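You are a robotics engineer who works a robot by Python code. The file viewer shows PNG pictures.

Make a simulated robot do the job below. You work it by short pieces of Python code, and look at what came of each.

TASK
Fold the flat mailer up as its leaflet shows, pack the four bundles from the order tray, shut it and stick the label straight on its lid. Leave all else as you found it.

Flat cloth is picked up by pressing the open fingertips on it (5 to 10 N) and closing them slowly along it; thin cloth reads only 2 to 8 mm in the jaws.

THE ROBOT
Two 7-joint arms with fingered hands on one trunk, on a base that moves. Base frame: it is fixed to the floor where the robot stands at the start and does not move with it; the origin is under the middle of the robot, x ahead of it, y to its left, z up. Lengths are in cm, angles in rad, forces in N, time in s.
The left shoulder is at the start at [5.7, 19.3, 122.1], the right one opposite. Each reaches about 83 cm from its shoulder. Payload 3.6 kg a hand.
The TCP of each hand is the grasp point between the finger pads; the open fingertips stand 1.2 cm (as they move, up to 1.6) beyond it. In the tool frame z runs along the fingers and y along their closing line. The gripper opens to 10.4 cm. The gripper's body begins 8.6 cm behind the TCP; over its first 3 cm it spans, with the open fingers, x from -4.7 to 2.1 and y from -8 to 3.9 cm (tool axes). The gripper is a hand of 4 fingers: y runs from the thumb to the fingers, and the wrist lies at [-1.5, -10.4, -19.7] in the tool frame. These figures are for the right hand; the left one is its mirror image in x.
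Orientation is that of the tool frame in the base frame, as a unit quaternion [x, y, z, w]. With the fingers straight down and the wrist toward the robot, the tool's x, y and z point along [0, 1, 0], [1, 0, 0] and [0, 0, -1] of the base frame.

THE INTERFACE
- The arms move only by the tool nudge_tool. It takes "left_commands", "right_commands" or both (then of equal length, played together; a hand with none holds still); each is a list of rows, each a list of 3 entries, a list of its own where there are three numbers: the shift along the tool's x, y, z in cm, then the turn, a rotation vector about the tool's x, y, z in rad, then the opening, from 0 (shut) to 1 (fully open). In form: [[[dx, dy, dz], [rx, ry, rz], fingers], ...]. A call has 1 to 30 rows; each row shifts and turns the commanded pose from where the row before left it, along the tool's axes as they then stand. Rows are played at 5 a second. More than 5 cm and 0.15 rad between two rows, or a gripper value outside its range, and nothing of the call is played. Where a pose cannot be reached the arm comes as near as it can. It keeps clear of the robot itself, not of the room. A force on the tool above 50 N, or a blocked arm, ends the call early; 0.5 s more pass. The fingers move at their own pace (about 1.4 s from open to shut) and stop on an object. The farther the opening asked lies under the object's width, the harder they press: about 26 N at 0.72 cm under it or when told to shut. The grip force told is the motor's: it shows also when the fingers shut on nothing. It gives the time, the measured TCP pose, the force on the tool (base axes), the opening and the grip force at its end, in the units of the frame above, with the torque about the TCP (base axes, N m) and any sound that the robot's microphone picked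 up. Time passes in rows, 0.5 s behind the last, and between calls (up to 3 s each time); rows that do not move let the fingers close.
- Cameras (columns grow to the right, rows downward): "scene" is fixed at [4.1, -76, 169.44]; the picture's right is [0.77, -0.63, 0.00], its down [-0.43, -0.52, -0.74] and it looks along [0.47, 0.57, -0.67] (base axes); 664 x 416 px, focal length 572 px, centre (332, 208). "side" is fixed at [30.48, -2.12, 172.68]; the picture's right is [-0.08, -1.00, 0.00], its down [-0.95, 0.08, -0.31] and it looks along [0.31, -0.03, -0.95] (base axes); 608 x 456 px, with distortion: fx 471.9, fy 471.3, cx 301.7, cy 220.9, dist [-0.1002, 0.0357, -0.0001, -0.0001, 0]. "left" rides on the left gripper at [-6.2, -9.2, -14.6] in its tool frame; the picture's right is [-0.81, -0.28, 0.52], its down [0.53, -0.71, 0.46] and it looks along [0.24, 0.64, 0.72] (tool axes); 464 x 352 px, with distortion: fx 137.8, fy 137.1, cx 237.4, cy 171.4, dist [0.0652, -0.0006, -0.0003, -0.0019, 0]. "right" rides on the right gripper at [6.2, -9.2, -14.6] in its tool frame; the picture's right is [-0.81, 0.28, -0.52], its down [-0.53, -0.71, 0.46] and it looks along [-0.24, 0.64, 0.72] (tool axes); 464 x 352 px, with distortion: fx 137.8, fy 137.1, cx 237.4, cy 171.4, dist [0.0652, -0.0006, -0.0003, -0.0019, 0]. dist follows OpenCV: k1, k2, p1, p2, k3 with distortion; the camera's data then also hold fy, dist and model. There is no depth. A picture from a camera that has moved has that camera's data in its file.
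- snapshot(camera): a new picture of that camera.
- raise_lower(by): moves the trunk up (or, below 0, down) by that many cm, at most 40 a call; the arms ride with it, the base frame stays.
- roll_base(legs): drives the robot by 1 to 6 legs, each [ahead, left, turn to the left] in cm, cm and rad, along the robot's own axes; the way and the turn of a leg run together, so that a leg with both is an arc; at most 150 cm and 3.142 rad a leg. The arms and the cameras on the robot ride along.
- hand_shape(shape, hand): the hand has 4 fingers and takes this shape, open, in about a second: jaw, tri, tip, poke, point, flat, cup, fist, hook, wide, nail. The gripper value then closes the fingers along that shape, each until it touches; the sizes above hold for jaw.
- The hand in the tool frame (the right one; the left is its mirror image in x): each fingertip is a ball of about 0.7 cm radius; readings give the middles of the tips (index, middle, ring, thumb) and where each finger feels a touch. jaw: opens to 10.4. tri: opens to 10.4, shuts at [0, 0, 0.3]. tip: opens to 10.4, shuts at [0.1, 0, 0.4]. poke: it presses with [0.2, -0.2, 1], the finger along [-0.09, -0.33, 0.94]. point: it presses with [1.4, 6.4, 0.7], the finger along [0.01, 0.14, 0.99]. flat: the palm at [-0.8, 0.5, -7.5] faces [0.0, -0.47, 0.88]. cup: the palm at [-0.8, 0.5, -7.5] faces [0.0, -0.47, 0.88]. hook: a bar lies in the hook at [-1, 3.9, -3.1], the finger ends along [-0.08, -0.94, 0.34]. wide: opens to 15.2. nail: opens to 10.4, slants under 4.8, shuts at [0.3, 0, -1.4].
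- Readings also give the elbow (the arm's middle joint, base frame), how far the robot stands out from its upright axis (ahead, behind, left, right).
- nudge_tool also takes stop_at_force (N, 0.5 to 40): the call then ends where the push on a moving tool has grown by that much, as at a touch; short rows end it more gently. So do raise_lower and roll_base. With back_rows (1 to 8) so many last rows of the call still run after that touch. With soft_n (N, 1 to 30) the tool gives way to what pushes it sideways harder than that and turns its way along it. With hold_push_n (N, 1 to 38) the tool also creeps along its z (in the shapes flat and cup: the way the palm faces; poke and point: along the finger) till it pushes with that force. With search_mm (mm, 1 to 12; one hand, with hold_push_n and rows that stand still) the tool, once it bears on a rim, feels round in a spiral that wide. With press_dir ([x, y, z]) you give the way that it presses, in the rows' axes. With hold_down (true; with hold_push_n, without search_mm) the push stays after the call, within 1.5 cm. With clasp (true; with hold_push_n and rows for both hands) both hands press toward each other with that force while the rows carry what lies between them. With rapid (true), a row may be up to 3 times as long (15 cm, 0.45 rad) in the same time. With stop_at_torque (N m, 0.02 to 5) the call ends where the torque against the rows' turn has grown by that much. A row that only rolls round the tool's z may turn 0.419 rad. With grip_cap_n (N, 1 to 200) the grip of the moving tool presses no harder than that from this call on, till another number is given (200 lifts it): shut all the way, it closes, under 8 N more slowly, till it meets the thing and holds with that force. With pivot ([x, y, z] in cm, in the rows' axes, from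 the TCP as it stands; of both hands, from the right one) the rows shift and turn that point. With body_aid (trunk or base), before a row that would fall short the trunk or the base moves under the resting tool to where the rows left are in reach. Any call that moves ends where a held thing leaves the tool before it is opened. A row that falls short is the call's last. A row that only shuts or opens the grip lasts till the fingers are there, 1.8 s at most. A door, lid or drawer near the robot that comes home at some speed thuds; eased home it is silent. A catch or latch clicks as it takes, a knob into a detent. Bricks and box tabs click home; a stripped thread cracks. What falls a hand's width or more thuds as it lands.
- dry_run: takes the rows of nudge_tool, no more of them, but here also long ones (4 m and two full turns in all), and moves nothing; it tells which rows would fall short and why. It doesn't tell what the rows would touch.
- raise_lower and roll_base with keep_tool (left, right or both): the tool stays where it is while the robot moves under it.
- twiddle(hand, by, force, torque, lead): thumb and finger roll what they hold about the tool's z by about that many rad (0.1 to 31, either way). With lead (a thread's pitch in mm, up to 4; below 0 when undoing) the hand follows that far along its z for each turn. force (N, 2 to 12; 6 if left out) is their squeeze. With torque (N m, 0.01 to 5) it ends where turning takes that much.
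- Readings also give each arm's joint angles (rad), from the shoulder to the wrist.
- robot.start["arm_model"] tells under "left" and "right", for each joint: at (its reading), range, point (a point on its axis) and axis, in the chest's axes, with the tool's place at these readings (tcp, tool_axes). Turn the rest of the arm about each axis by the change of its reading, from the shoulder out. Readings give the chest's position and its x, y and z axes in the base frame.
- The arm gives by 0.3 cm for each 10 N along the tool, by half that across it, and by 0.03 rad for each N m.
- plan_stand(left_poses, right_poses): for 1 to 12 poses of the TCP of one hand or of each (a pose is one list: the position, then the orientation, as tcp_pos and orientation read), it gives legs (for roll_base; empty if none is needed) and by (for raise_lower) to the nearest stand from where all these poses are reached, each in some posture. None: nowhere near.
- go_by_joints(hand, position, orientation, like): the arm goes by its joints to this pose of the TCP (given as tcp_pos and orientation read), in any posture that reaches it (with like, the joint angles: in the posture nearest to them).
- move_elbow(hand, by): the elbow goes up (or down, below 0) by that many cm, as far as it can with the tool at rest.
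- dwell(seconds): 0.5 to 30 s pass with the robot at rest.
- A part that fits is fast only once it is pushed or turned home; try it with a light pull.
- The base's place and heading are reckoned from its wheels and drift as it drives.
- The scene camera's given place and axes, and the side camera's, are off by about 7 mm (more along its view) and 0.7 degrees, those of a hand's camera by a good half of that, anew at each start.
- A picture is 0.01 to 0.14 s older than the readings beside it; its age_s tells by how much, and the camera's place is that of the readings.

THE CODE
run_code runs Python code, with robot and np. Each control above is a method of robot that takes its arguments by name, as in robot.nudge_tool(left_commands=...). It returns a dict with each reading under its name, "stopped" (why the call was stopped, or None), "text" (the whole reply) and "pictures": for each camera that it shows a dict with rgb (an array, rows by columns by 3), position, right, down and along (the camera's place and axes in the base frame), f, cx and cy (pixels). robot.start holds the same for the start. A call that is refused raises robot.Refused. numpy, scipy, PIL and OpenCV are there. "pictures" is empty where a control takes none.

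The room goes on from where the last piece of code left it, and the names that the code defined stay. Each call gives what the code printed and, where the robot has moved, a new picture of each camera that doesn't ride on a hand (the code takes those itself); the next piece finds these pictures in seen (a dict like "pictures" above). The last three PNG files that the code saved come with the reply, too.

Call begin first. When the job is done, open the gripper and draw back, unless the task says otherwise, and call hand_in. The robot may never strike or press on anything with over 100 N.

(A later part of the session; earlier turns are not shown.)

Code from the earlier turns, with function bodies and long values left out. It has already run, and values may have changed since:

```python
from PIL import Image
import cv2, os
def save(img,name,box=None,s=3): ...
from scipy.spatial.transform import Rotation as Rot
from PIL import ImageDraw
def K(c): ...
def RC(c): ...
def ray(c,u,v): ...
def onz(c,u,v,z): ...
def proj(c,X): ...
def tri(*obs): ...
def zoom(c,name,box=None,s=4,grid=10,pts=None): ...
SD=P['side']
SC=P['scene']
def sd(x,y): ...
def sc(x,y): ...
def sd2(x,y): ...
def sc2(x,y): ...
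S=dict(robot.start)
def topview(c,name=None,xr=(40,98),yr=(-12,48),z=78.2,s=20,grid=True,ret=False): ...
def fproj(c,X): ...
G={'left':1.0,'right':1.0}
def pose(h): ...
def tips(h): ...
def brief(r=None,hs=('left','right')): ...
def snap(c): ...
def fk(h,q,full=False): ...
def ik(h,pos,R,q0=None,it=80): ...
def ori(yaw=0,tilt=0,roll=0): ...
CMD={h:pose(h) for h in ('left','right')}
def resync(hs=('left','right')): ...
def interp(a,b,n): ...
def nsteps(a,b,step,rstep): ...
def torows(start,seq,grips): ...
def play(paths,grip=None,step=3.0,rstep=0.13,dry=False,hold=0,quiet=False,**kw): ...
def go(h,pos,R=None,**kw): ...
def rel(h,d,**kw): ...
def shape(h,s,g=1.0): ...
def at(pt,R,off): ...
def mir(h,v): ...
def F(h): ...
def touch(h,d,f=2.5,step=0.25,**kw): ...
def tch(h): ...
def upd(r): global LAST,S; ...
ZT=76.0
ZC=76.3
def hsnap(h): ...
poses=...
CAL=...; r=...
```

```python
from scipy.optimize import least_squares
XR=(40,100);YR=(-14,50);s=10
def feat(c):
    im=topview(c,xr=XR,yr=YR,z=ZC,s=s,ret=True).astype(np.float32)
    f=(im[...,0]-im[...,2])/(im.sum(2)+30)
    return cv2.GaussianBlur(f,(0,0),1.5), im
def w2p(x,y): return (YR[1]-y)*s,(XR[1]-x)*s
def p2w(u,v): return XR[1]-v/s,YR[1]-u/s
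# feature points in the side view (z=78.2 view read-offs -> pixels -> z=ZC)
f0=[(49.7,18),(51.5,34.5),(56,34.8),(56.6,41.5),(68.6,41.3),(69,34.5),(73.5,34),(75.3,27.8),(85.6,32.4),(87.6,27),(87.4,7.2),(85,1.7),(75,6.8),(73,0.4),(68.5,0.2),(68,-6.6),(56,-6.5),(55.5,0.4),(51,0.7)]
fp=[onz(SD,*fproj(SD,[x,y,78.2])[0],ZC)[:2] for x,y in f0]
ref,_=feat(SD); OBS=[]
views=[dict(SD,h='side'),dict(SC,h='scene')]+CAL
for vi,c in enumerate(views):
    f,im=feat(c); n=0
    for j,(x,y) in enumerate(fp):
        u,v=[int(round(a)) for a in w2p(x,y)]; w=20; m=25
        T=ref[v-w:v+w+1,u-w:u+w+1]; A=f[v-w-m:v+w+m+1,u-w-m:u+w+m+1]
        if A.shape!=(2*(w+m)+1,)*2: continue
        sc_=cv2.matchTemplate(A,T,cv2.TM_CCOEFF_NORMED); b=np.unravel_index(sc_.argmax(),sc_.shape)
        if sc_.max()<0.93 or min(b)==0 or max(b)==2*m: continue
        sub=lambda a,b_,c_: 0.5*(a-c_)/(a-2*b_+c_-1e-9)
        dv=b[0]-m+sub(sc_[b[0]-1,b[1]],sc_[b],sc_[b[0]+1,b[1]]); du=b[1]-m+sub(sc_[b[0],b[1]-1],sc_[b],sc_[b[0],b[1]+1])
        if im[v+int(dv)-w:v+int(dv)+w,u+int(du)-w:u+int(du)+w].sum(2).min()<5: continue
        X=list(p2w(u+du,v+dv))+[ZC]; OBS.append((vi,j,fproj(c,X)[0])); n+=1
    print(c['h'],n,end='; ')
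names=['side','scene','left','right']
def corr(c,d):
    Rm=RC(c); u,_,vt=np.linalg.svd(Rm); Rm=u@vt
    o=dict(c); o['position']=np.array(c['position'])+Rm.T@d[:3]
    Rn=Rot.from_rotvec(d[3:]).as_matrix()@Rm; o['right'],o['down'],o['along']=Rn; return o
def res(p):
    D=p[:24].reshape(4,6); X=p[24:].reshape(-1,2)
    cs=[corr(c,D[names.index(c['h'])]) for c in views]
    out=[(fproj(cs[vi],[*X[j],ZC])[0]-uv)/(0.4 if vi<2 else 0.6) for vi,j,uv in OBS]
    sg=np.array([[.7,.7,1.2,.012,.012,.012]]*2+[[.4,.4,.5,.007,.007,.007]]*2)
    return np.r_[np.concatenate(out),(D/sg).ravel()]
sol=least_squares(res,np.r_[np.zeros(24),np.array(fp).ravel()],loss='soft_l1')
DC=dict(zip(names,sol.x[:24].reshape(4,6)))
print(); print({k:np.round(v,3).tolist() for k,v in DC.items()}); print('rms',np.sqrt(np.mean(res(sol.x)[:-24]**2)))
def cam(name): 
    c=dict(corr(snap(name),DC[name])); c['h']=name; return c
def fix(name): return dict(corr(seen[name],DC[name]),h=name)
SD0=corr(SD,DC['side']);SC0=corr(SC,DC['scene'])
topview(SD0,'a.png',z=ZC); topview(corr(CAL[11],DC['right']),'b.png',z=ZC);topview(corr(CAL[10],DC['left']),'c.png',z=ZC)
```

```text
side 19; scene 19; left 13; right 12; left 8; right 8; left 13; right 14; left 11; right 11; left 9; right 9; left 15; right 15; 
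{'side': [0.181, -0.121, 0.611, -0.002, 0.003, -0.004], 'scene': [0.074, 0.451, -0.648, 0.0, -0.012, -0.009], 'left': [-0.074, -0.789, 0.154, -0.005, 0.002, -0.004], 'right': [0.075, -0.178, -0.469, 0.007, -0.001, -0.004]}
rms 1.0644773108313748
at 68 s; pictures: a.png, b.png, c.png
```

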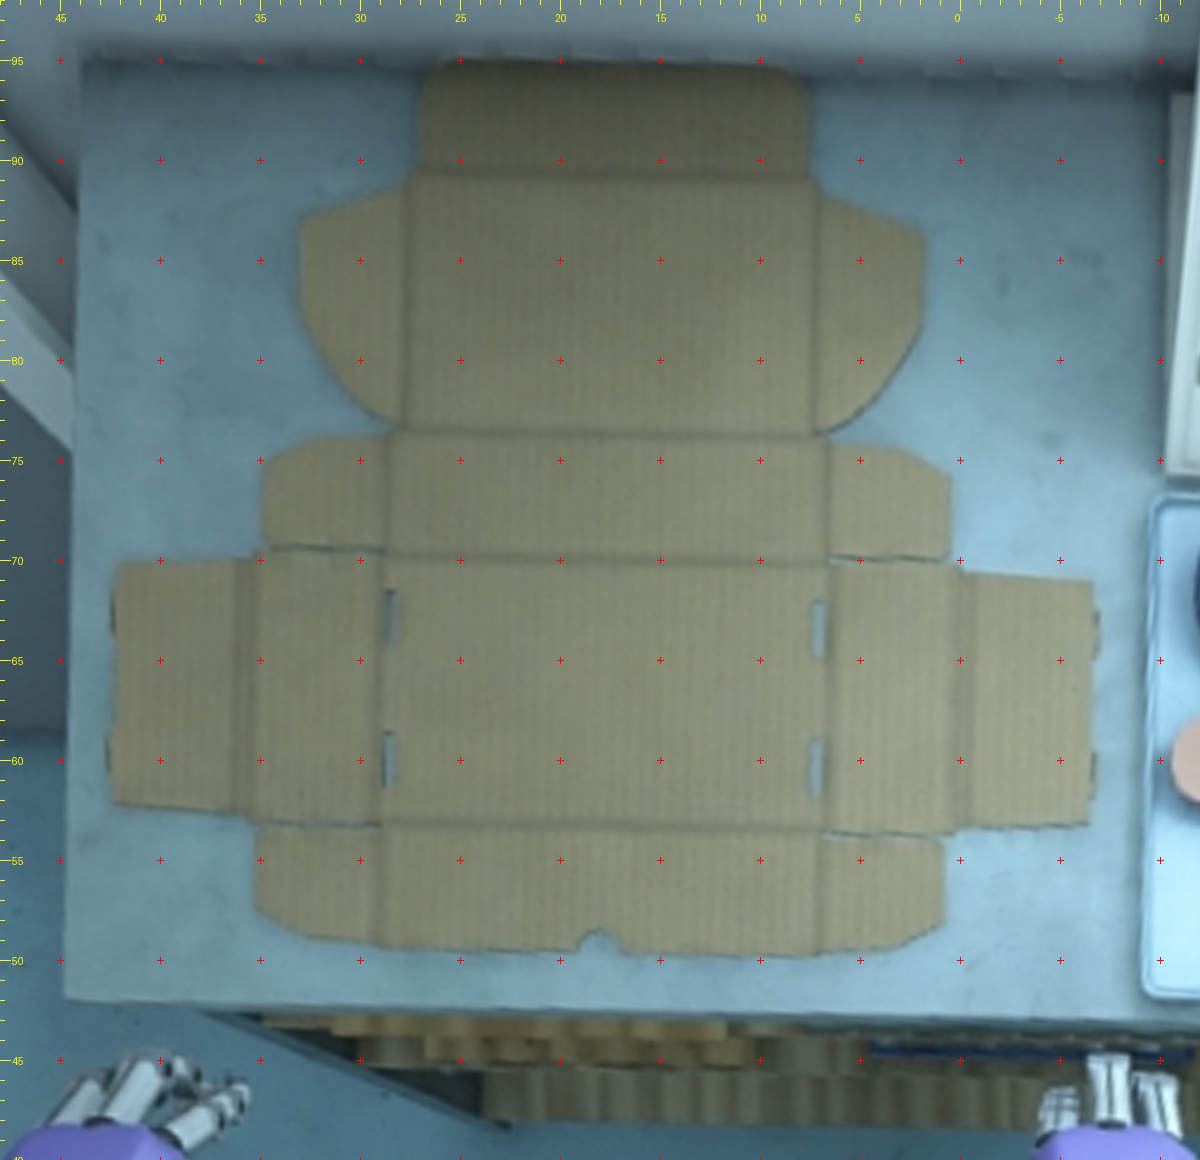

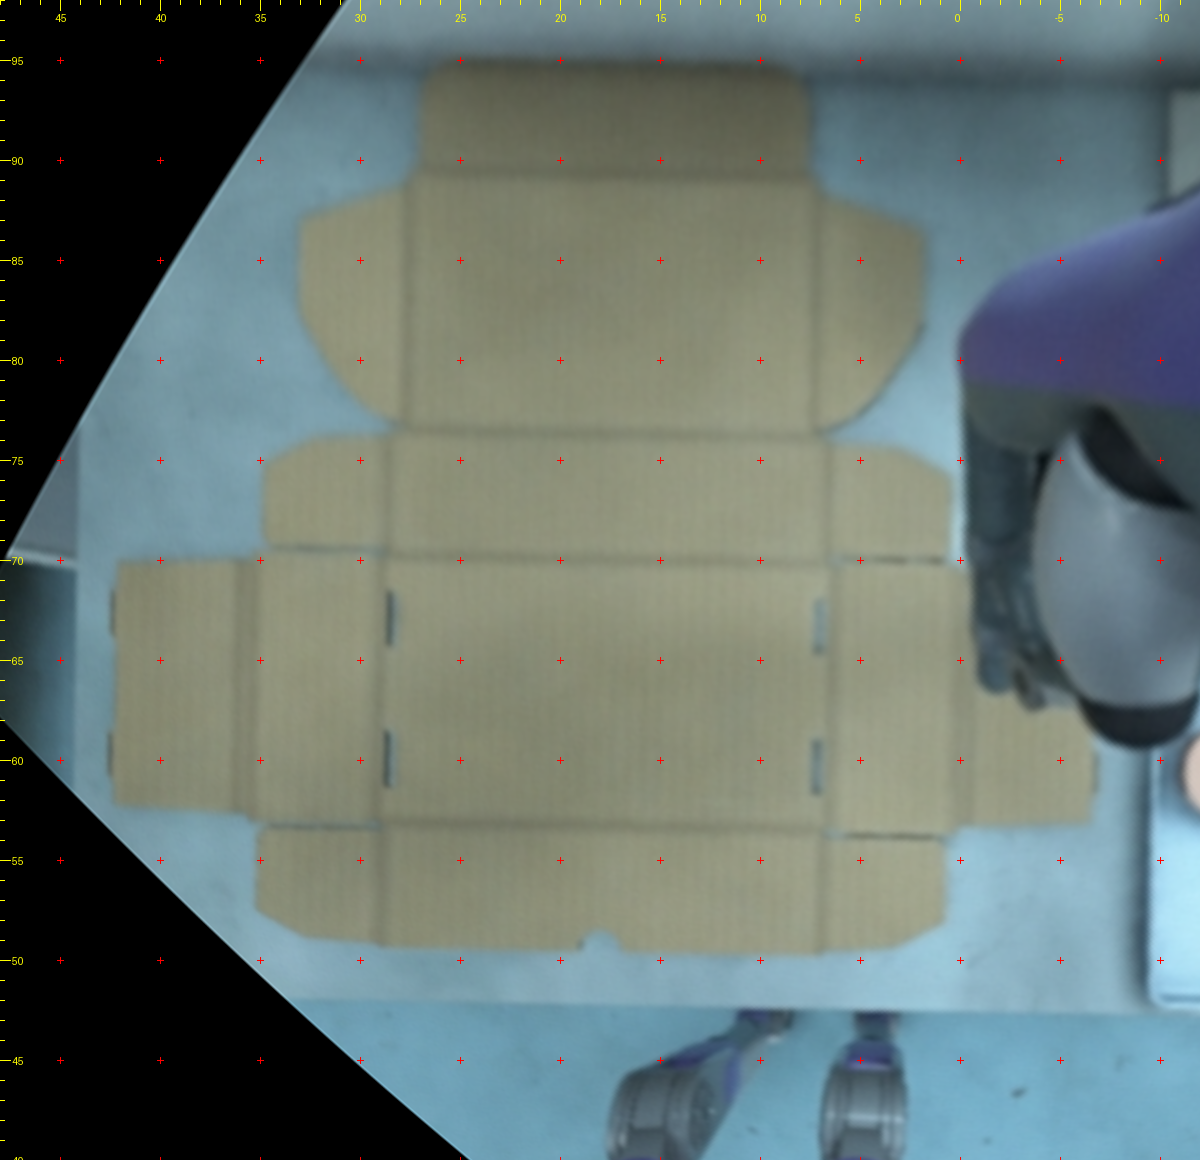

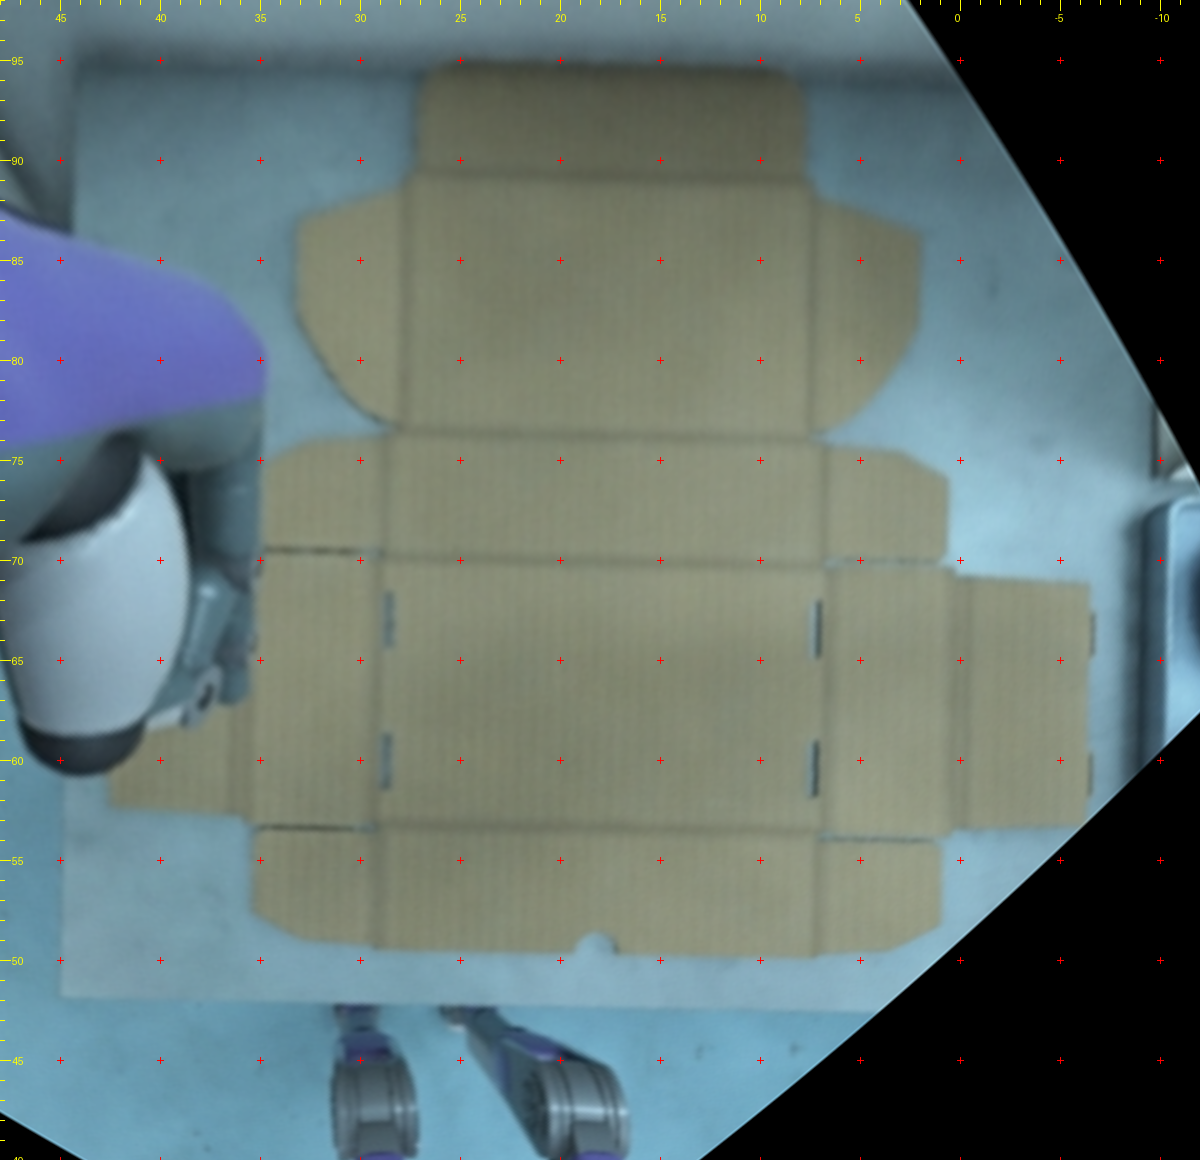

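```python
pl={'right':[([60,-5,105],ori(0,-10,30)),([54,-3,130],ori(0,0,90))]}
print(play(pl,dry=True))
r=play(pl,quiet=True); brief(r)
def prof(c,h='right',x=0,s=22,yr=(-12,12),zr=(-16,5)):
    p,R=pose(h); ys=np.arange(yr[0],yr[1],1/s); zs=np.arange(zr[0],zr[1],1/s)
    YY,ZZ=np.meshgrid(ys,zs); X=p+R.apply(np.stack([np.full(YY.size,x),YY.ravel(),ZZ.ravel()],1))
    uv=fproj(c,X).reshape(*YY.shape,2).astype(np.float32)
    im=Image.fromarray(cv2.remap(c['rgb'],uv[...,0],uv[...,1],cv2.INTER_CUBIC)); d=ImageDraw.Draw(im)
    for y in range(yr[0],yr[1],2):
        for z in range(zr[0],zr[1],2):
            u=(y-yr[0])*s;v=(z-zr[0])*s; d.ellipse([u-1,v-1,u+1,v+1],fill=(255,0,0) if (y and z) else (255,255,0))
    for t in S[h+'_fingertips']:
        u=(t[1]-yr[0])*s;v=(t[2]-zr[0])*s; d.ellipse([u-.7*s,v-.7*s,u+.7*s,v+.7*s],outline=(0,255,0))
    d.text((5,5),S[h+'_shape']+' %.2f'%G[h],fill=(255,255,0))
    return np.array(im)
ims=[]
for sh,g in [('poke',1),('point',1),('nail',1),('nail',.45),('nail',.2),('nail',0),('jaw',1),('jaw',.5),('jaw',0),('tip',.3),('flat',1),('fist',1)]:
    if S['right_shape']!=sh: shape('right',sh)
    rel('right',[0,0,0],grip=g,hold=2,quiet=True); print(sh,g,S['right_fingertips'],S['right_gripper_width'])
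    ims.append(prof(cam('side')))
Image.fromarray(np.vstack([np.hstack(ims[:3]),np.hstack(ims[3:6])])).save('a.png')
Image.fromarray(np.vstack([np.hstack(ims[6:9]),np.hstack(ims[9:])])).save('b.png')
```

```text
every row is in reach
right fingertips at the last pose, as now bent (base frame): [[54.0, -2.8, 130.3], [53.4, -7.8, 129.1], [53.1, -8.6, 127.5], [53.5, -7.2, 130.6]]
L [63.94 35.07 88.05] F [-0.1  0.   0.3] T [ 0.    0.02 -0.01] w 0.03 g 0.1 q [ 1.    0.25 -0.16  1.51  0.52 -1.93  0.07]
R [ 53.88  -3.11 130.09] F [0.1 0.5 0.3] T [-0.01 -0.01  0.01] w 0.0 g 0.1 q [ 0.92  0.56  0.53  2.22  1.7  -1.44  1.37]
poke 1 [[0.34, 0.22, 0.33], [-0.89, -0.4, -4.69], [-2.58, -0.64, -5.6], [0.64, -0.25, -4.1]] 0.0
point 1 [[1.34, 6.19, 0.03], [-1.08, -0.73, -5.81], [-2.6, -0.93, -6.29], [1.76, 3.09, -2.66]] 9.64
nail 1 [[-0.1, 5.79, 0.19], [-0.95, -0.37, -4.7], [-2.43, -0.67, -5.63], [-0.03, -6.01, 0.2]] 9.34
nail 0.45 [[0.15, 3.02, -1.39], [-0.87, -0.39, -4.7], [-2.56, -0.78, -5.45], [0.18, -3.1, -1.52]] 4.69
nail 0.2 [[0.36, 1.76, -1.44], [-0.87, -0.39, -4.7], [-2.56, -0.78, -5.45], [0.21, -1.84, -1.56]] 2.13
nail 0 [[0.55, 0.41, -1.39], [-0.83, -0.42, -5.07], [-2.49, -0.75, -5.86], [0.23, -0.75, -1.45]] 0.0
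jaw 1 [[0.56, 5.64, 0.29], [-1.08, 5.85, 0.4], [-2.67, 5.99, -0.02], [0.02, -5.87, 0.19]] 9.75
jaw 0.5 [[0.64, 3.33, 0.4], [-1.11, 3.3, 0.46], [-2.67, 3.38, -0.03], [0.03, -3.44, 0.27]] 5.21
jaw 0 [[0.49, 0.4, 0.36], [-1.1, 0.14, 0.29], [-2.71, 0.39, 0.02], [-0.15, -0.15, 0.12]] 0.0
tip 0.3 [[-0.02, 2.27, 0.36], [-0.91, -0.41, -4.78], [-2.5, -0.69, -5.55], [-0.01, -2.35, 0.22]] 3.12
flat 1 [[1.07, 9.3, -2.02], [-1.05, 10.65, -1.85], [-3.31, 9.74, -2.23], [4.08, 5.6, -4.72]] 0.0
fist 1 [[0.59, -0.54, -5.85], [-1.03, -0.61, -5.68], [-2.54, -0.98, -6.32], [1.89, 1.81, -1.96]] 0.0
at 96 s; pictures: scene, side, a.png, b.png
```

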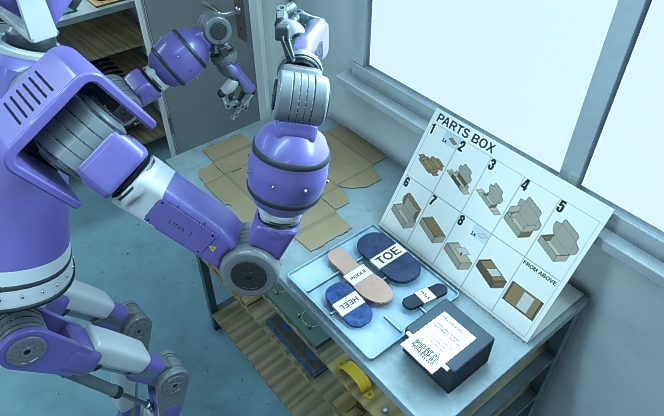

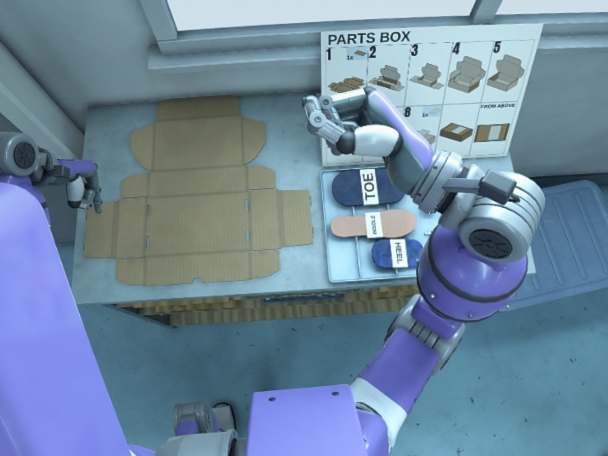

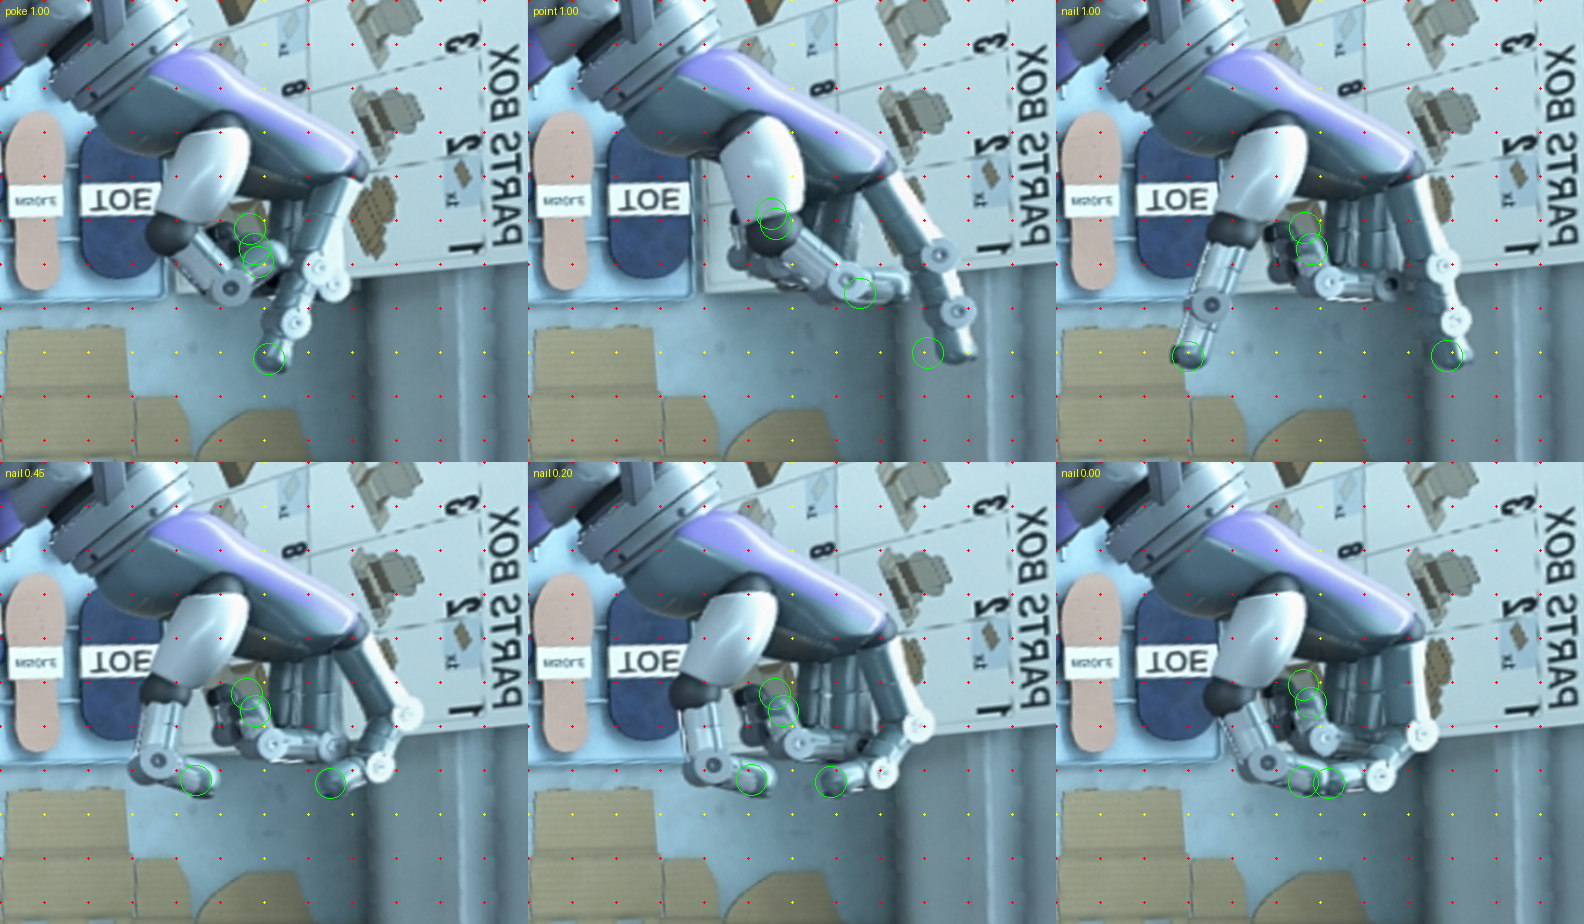

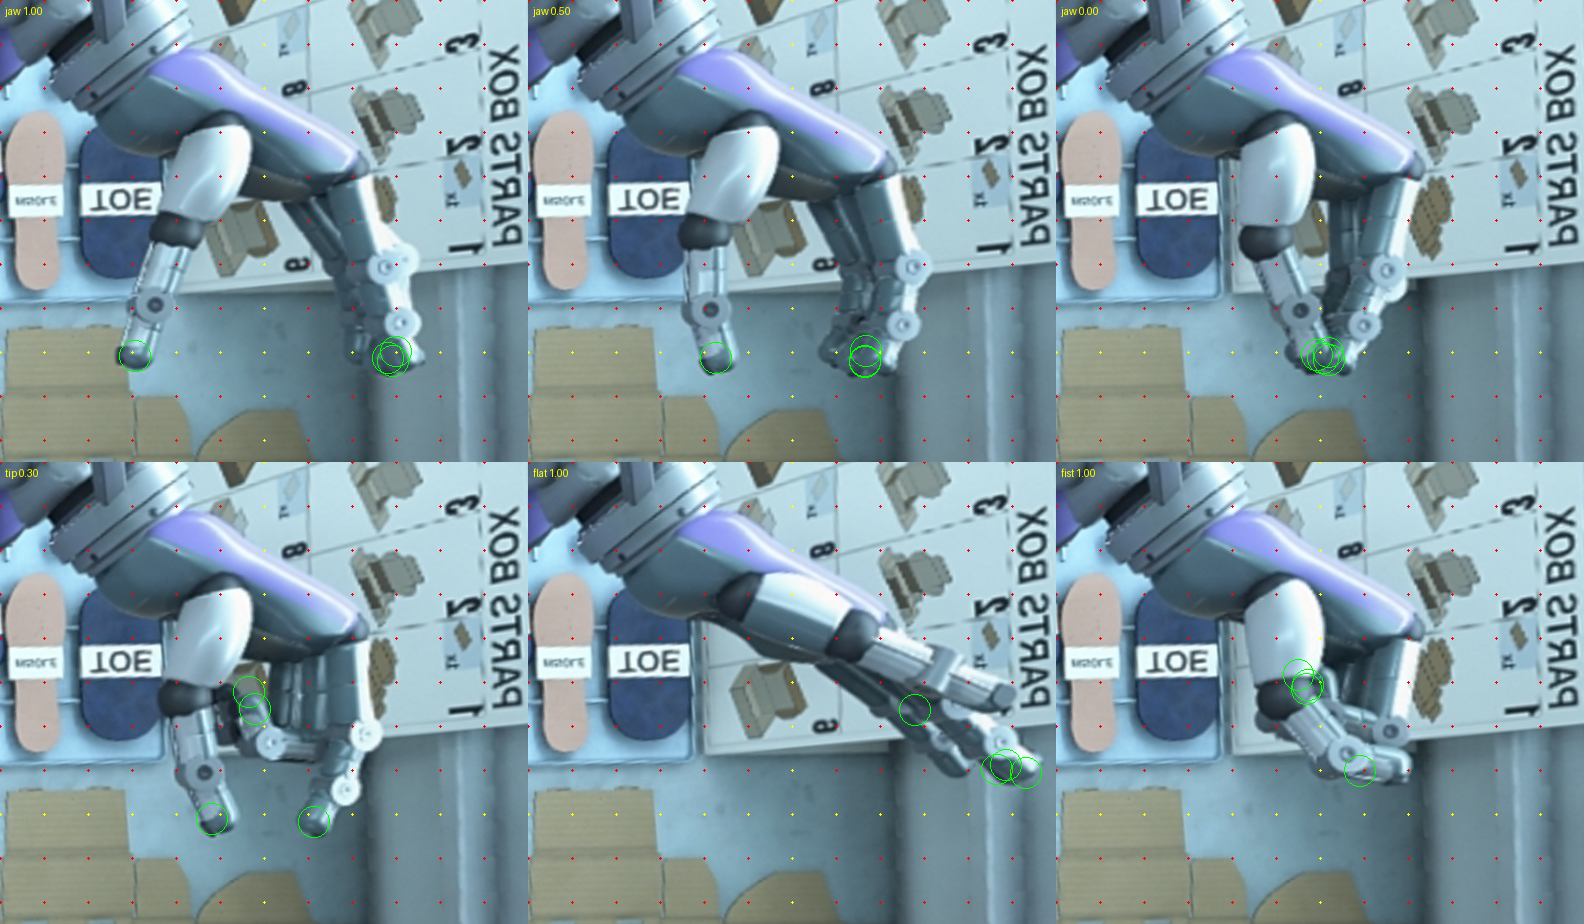

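```python
def mv(poly): return [(u,-v) for u,v in poly]
PAN={'base':(None,None,None,[(-6.65,-11.15),(6.65,-11.15),(6.65,11.15),(-6.65,11.15)]),
'F':('base',(-6.65,0),(-1,0),[(-6.65,-11),(-6.65,11),(-12.9,11),(-12.9,1),(-11.9,0),(-12.9,-1),(-12.9,-11)]),
'B':('base',(6.65,0),(1,0),[(6.65,-11),(6.65,11),(12.95,11),(12.95,-11)]),
'Lid':('B',(12.95,0),(1,0),[(12.95,-10.2),(12.95,10.2),(25.75,10.2),(25.75,-10.2)]),
'T':('Lid',(25.75,0),(1,0),[(25.75,-9.65),(25.75,9.65),(30.3,9.65),(31.4,8.4),(31.4,-8.4),(30.3,-9.65)])}
for sd_,sg in (('L',1),('R',-1)):
    m=(lambda p:p) if sg>0 else mv
    PAN['F'+sd_]=('F',(0,11*sg),(0,sg),m([(-6.95,11),(-6.95,17.2),(-11.2,17.2),(-12.5,14.8),(-12.7,11)]))
    PAN['B'+sd_]=('B',(0,11*sg),(0,sg),m([(6.95,11),(6.95,17.2),(11.2,17.2),(12.5,14.8),(12.7,11)]))
    PAN['W'+sd_]=('Lid',(0,10.2*sg),(0,sg),m([(13.1,10.2),(13.9,12),(16,14.1),(18.9,15.6),(23.5,15.6),(25.1,10.2)]))
    PAN['S'+sd_]=('base',(0,11.15*sg),(0,sg),m([(-6.65,11.15),(6.65,11.15),(6.65,17.5),(-6.65,17.5)]))
    PAN['M'+sd_]=('S'+sd_,(0,17.5*sg),(0,sg),m([(-6.4,17.5),(6.4,17.5),(6.4,18.4),(-6.4,18.4)]))
    PAN['I'+sd_]=('M'+sd_,(0,18.4*sg),(0,sg),m([(-6.35,18.4),(6.35,18.4),(6.05,24.4),(4.7,24.4),(4.6,24.65),(2.4,24.65),(2.3,24.4),(-2.3,24.4),(-2.4,24.65),(-4.6,24.65),(-4.7,24.4),(-6.05,24.4)]))
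BX={'x':63.35,'y':17.85,'yaw':-1.05}; 
for k in PAN:
    if k!='base': BX[k]=0.
def PT(name,bx=None):
    bx=BX if bx is None else bx
    par,hp,o,_=PAN[name]
    if par is None:
        T=np.eye(4); T[:3,:3]=Rot.from_euler('ZYX',[bx['yaw'],bx.get('pitch',0),bx.get('roll',0)],degrees=True).as_matrix(); T[:3,3]=[bx['x'],bx['y'],ZT+0.15+bx.get('dz',0)]; return T
    R=Rot.from_rotvec(np.cross([*o,0],[0,0,1])*np.radians(bx[name])).as_matrix(); T=np.eye(4);T[:3,:3]=R; p=np.array([*hp,0.]);T[:3,3]=p-R@p
    return PT(par,bx)@T
def pp(name,u,v,w=0,bx=None): return (PT(name,bx)@[u,v,w,1])[:3]
def bw(u,v,z): 
    p=pp('base',u,v,0); p[2]=ZT+z; return p
def wb(p):
    q=(np.linalg.inv(PT('base'))@[*p,1])[:3]; q[2]+=0.15; return q
def polys(bx=None): return {k:np.array([pp(k,u,v,0,bx) for u,v in PAN[k][3]]) for k in PAN}
def view(c,box=None,s=3,model=True,bx=None,pts=None,only=None,grid=20):
    im=Image.fromarray(c['rgb'])
    if box is None: box=(0,0,im.width,im.height)
    im=im.crop(box); im=im.resize((int(im.width*s),int(im.height*s)),Image.BICUBIC); d=ImageDraw.Draw(im)
    tr=lambda uv:(uv+.5-np.array(box[:2]))*s
    if model:
        for k,Pq in polys(bx).items():
            if only and k not in only: continue
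            for a,b in zip(Pq,np.roll(Pq,-1,0)):
                n=max(2,int(np.linalg.norm(b-a)/0.5)); 
                for u,v in tr(fproj(c,np.linspace(a,b,n))): d.rectangle([u-.5,v-.5,u+.5,v+.5],fill=(255,0,0))
    if pts is not None:
        for u,v in tr(fproj(c,pts)): d.ellipse([u-2,v-2,u+2,v+2],fill=(0,255,0))
    if grid:
        for u in range((box[0]//grid+1)*grid,box[2],grid):
            x=(u+.5-box[0])*s; d.line([x,0,x,6],fill=(255,255,0)); d.text((x-8,8),str(u),fill=(255,255,0))
        for v in range((box[1]//grid+1)*grid,box[3],grid):
            y=(v+.5-box[1])*s; d.line([0,y,6,y],fill=(255,255,0)); d.text((8,y-5),str(v),fill=(255,255,0))
    return np.array(im)
def hcat(ims):
    H=max(i.shape[0] for i in ims); return np.hstack([np.pad(i,((0,H-i.shape[0]),(0,0),(0,0))) for i in ims])
C={}
def look(model=True,sb=(70,85,330,305),cb=(165,60,400,280),**kw):
    for n in ('side','scene','left','right'): C[n]=cam(n)
    Image.fromarray(hcat([view(C['side'],sb,3.4,model,**kw),view(C['scene'],cb,3.4,model,**kw)])).save('a.png')
    Image.fromarray(hcat([view(C['left'],None,1.9,model,**kw),view(C['right'],None,1.9,model,**kw)])).save('b.png')
shape('right','nail'); 
r=play({'right':[([58,-3,105],ori(0,-10,30)),([54,3,86],ori(0,0,0))]},grip=0.45,quiet=True); brief(r)
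look()
```

```text
L [63.94 35.07 88.07] F [0.5 0.2 0.1] T [-0.03  0.02 -0.03] w 0.03 g 0.0 q [ 1.    0.25 -0.16  1.51  0.52 -1.93  0.07]
R [53.68  3.13 86.18] F [0.4 0.6 0.1] T [ 0.01  0.02 -0.02] w 4.59 g 0.1 q [ 0.54  0.64 -0.61  2.34  0.15 -1.55  0.84]
at 101 s; pictures: scene, side, a.png, b.png
```

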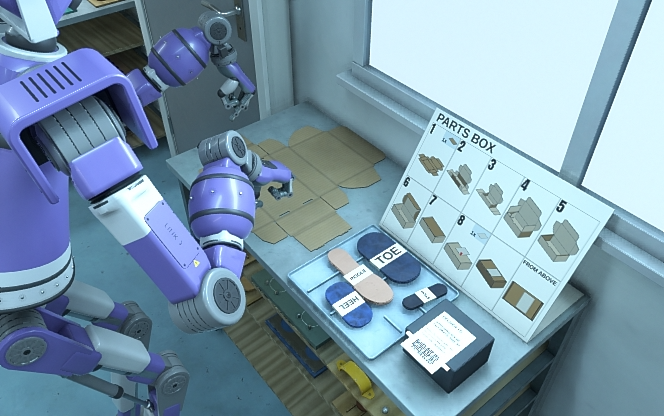

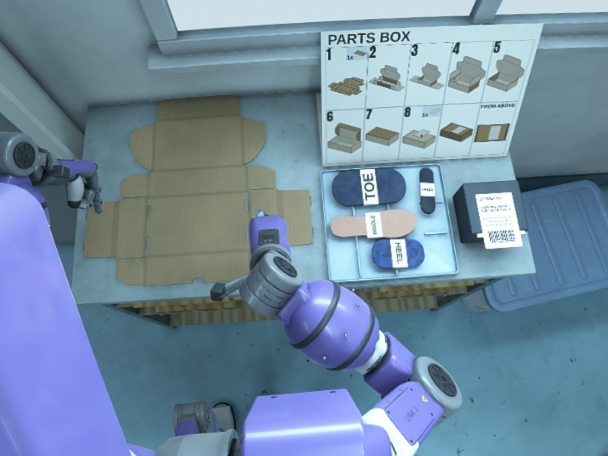

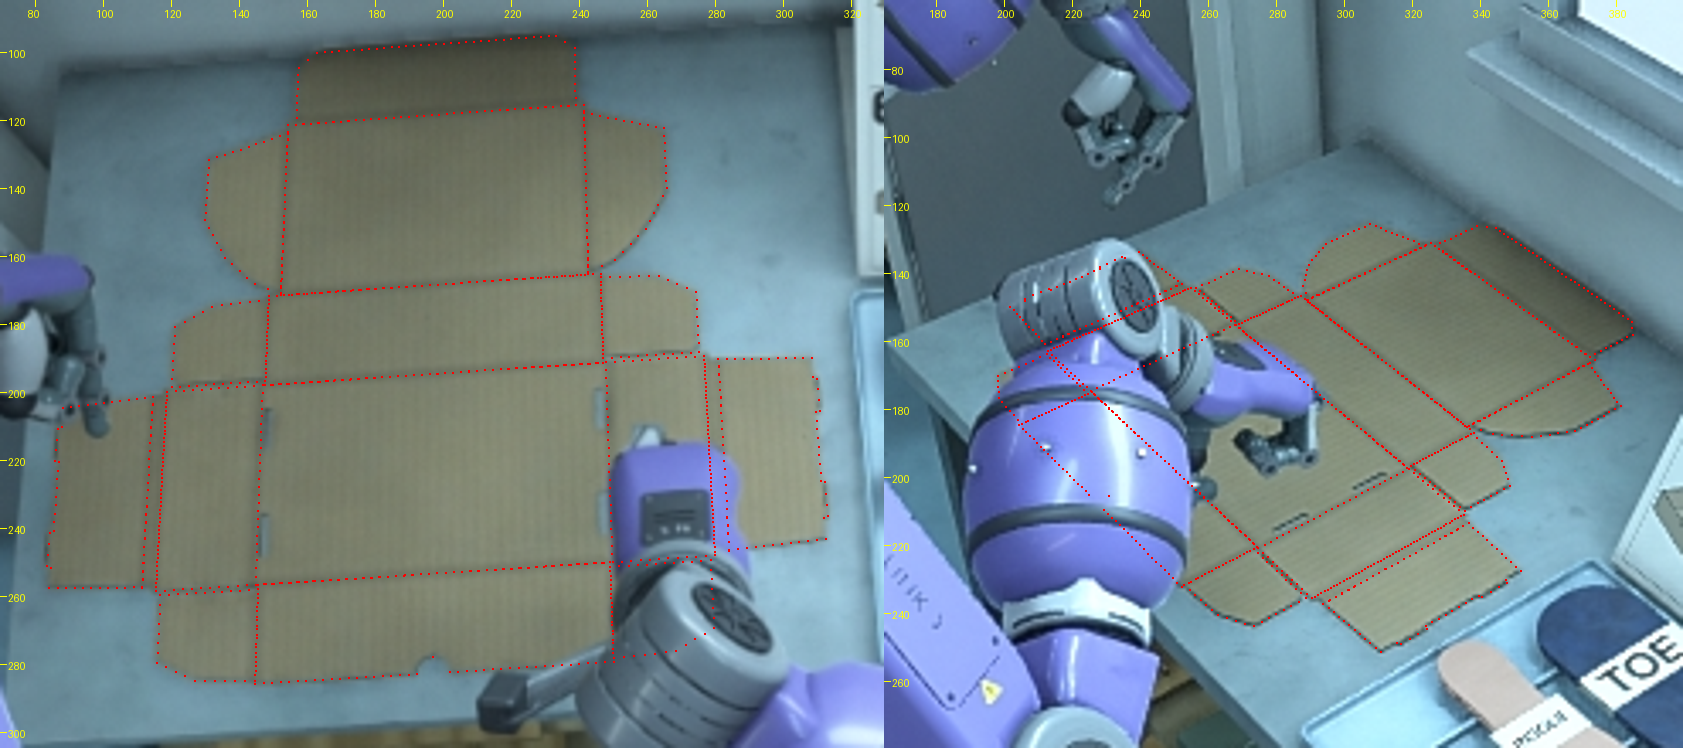

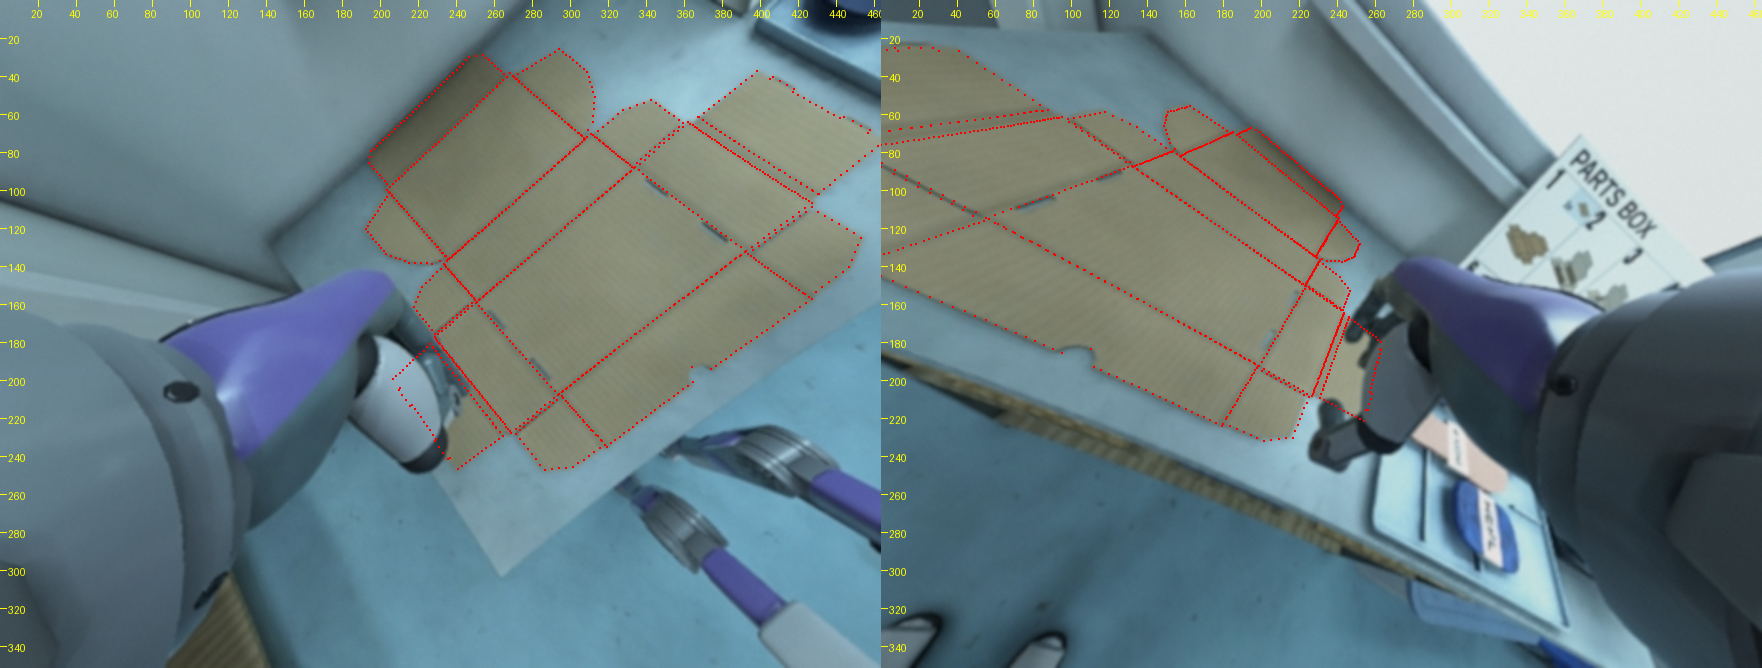

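```python
def chain(pts,r,step=0.6):
    o=[]
    rs=r if isinstance(r,(list,tuple)) else [r]*len(pts)
    for i in range(len(pts)-1):
        a,b=np.array(pts[i],float),np.array(pts[i+1],float); n=max(1,int(np.linalg.norm(b-a)/step))
        for k in range(n+1): o.append([*(a+(b-a)*k/n),rs[i]+(rs[i+1]-rs[i])*k/n])
    return o
FG={ # (index PIP,DIP,tip),(thumb MCP,IP,tip) in y,z
('poke',1):([(2.5,-3.8),(1.4,-1.3),(0.1,.3)],[(-4.2,-5.3),(-1.5,-2.9),(-.25,-4.1)]),
('point',1):([(5.9,-4.4),(6.6,-1.8),(6.3,0)],[(-1,-5.3),(2,-3.2),(3.6,-2.7)]),
('nail',.45):([(6.4,-4.5),(5.2,-2.1),(3,-1.4)],[(-4.5,-5.5),(-4.8,-2.1),(-3.1,-1.5)]),
('nail',.2):([(5.6,-4.1),(4.1,-1.9),(1.76,-1.44)],[(-4.6,-5.5),(-3.6,-2.2),(-1.84,-1.56)]),
('nail',0):([(4.6,-3.6),(2.8,-1.7),(.6,-1.4)],[(-4.4,-5.4),(-2.4,-2.4),(-.75,-1.45)]),
('nail',1):([(5.6,-3.9),(6.1,-1.4),(5.8,.2)],[(-4,-5.4),(-5,-2.1),(-6,.2)]),
('jaw',1):([(5.6,-3.9),(6.2,-1.4),(5.85,.3)],[(-4,-5.4),(-5,-2.1),(-5.9,.2)]),
('jaw',.5):([(5.4,-3.9),(5,-1.3),(3.3,.4)],[(-4,-5.4),(-3.7,-2),(-3.4,.27)]),
('jaw',0):([(3,-3.7),(2,-1.2),(.7,.36)],[(-2.5,-5),(-1.2,-1.9),(-.7,.2)])}
def hmodel(h,sh,g):
    key='jaw' if sh in('tip','tri','jaw') else sh
    gs=sorted(k[1] for k in FG if k[0]==key)
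    A=np.array([np.array(FG[(key,x)]) for x in gs])
    v=np.array([np.interp(g,gs,A.reshape(len(gs),-1)[:,i]) for i in range(12)]).reshape(2,3,2)
    xi={'point':1.3,'jaw':.6,'tri':.6}.get(sh,.15); xt={'point':1.8,'poke':.7}.get(sh,.1)
    M={}
    M['index']=chain([(.9,3.3,-8),((.9+xi)/2,*v[0,0]),(xi,*v[0,1]),(xi,*v[0,2])],[1,.9,.8,.7])
    M['thumb']=chain([(.8,-1.8,-9.5),(.7,-3 if sh!='point' else -1.2,-7.3),(xt+.3,*v[1,0]),(xt,*v[1,1]),(xt,*v[1,2])],[1.4,1.7,1.1,.9,.7])
    if sh=='jaw':
        M['mid']=chain([(-1.2,3.5,-8),(-1.1,*v[0,0]),(-1.1,*v[0,1]),(-1.1,*v[0,2])],[1,.9,.8,.7])+chain([(-3.4,3.2,-8.2),(-3.1,v[0,0,0],v[0,0,1]-.3),(-2.9,v[0,1,0],v[0,1,1]-.3),(-2.8,v[0,2,0],v[0,2,1]-.35)],[1,.9,.8,.7])
    else:
        M['mid']=chain([(-1.2,3.5,-8),(-1.1,3.1,-3),(-1,.3,-3.1),(-.9,-.5,-4.8)],[1,.9,.8,.7])+chain([(-3.4,3.2,-8.2),(-3,2.8,-3.5),(-2.7,.1,-3.7),(-2.55,-.75,-5.6)],[1,.9,.8,.7])
    M['palm']=sum([chain([(x,-4.8,-11.6),(x,-1,-10),(x,3.2,-8.4)],[2.2,1.9,1.2],1.2) for x in (-2.7,-1.3,0.1)],[])
    M['wrist']=chain([(-1.4,-6,-13.8),(-1.5,-10.4,-19.7)],[3.2,4.8],2)
    M['cam']=[[6.4,-9.8,-15.3,2.4],[3.5,-9.5,-16.5,1.5]]
    lab=sum([[k]*len(M[k]) for k in M],[]); X=np.array(sum(M.values(),[]),float)
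    if h=='left': X[:,0]*=-1
    return X,np.array(lab)
def hworld(h,ps,sh=None,g=None):
    X,lab=hmodel(h,sh or S[h+'_shape'],G[h] if g is None else g)
    return ps[0]+ps[1].apply(X[:,:3]),X[:,3],lab
def pdist(Q,name,bx=None):
    T=np.linalg.inv(PT(name,bx)); q=Q@T[:3,:3].T+T[:3,3]; poly=np.array(PAN[name][3],np.float32)
    d2=np.array([max(0,-cv2.pointPolygonTest(poly,(float(a),float(b)),True)) for a,b in q[:,:2]])
    return np.hypot(d2,q[:,2])-0.15
def clear(h,ps,sh=None,g=None,bx=None,thr=1.0,other=None):
    Q,r,lab=hworld(h,ps,sh,g); o={}
    for k in PAN:
        d=pdist(Q,k,bx)-r
        for l in set(lab[d<thr]): o[k+'-'+l]=round(float(d[lab==l].min()),1)
    d=Q[:,2]-r-ZT; d[(Q[:,0]<47.5-r)|(Q[:,1]>44.7+r)]=9
    for l in set(lab[d<thr]): o['table-'+l]=round(float(d[lab==l].min()),1)
    d=Q[:,2]-r-(ZT+2.5); d[(Q[:,1]>-9+r)|(Q[:,0]<47.5-r)]=9
    for l in set(lab[d<thr]): o['tray-'+l]=round(float(d[lab==l].min()),1)
    if other is not None:
        oh='left' if h=='right' else 'right'
        Q2,r2,l2=hworld(oh,*other) if isinstance(other,list) else hworld(oh,CMD[oh])
        D=np.linalg.norm(Q[:,None]-Q2[None],axis=2)-r[:,None]-r2[None]; i,j=np.unravel_index(D.argmin(),D.shape)
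        o['HH '+lab[i]+'/'+l2[j]]=round(float(D.min()),1)
    return o
def press(h,n=10,rows=6,d=(0,0,-1)):
    R=CMD[h][1]
    r=upd(robot.nudge_tool(**{h+'_commands':[[[0,0,0],[0,0,0],G[h]]]*rows},hold_push_n=n,hold_down=True,press_dir=[float(x) for x in R.inv().apply(d)]))
    CMD[h]=pose(h); return r
PK=lambda h: mir(h,[0.22,0.05,0.32])
Rl=ori(-60,0); pl=at(bw(3,6.5,1.2),Rl,PK('left'))
Rr=ori(-1,4); TH=np.array([0.18,-3.1,-1.52]); pr=at(bw(-14.3,-4.5,1.4),Rr,TH)
print(clear('left',pl),clear('right',pr,other=[pl]))
pth={'left':[(pl[0]+[0,0,4],Rl),pl],'right':[(pr[0]+[0,0,4],Rr),pr]}
print(play(pth,dry=True))
r=play(pth,quiet=True); r=press('left',10,8); brief(r); print(tch('left'))
r=touch('right',[0,0,-1.2],f=3,step=0.12); brief(r); print(tch('right'),tips('right'))
look()
```

```text
{'base-index': 0.2, 'table-index': 0.5} {'F-index': 0.7, 'table-thumb': 0.7, 'HH index/index': 10.4}
every row is in reach
left fingertips at the last pose, as now bent (base frame): [[66.3, 24.3, 77.2], [67.2, 25.3, 82.2], [68.4, 26.3, 83.0], [65.9, 24.4, 81.6]]
right fingertips at the last pose, as now bent (base frame): [[55.0, 13.4, 77.7], [51.3, 12.5, 80.8], [50.9, 10.9, 81.5], [48.9, 13.5, 77.4]]
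L [66.74 24.18 77.34] F [-1.  -0.4 11.6] T [-0.07  0.06 -0.05] w 0.03 g 0.0 q [ 0.84  0.23 -0.38  1.39  0.8  -1.23 -0.76]
R [51.89 13.32 76.22] F [-0.4 -0.7  0. ] T [-0.01 -0.02 -0.01] w 4.59 g 0.0 q [ 0.47  0.37 -0.9   2.03 -0.31 -1.36  1.  ]
[[66.38, 23.7, 76.32], None, None, None]
STOPPED: stopped in row 7 (right hand): the force on the tool changed by as much as was asked; the commanded pose now lies on the row's line, as far along as the tool got
L [66.56 24.27 77.4 ] F [-1.9  2.  10. ] T [-0.03  0.03 -0.04] w 0.03 g 0.0 q [ 0.84  0.23 -0.38  1.39  0.8  -1.23 -0.76]
R [51.95 13.3  75.6 ] F [ 0.2  0.7 -0.7] T [0. 0. 0.] w 4.59 g 0.1 q [ 0.47  0.37 -0.9   2.01 -0.31 -1.34  1.01]
None [[54.85 13.39 77.23]
 [51.23 12.36 80.27]
 [50.83 10.71 81.  ]
 [48.71 13.41 76.97]]
at 108 s; pictures: scene, side, a.png, b.png
```

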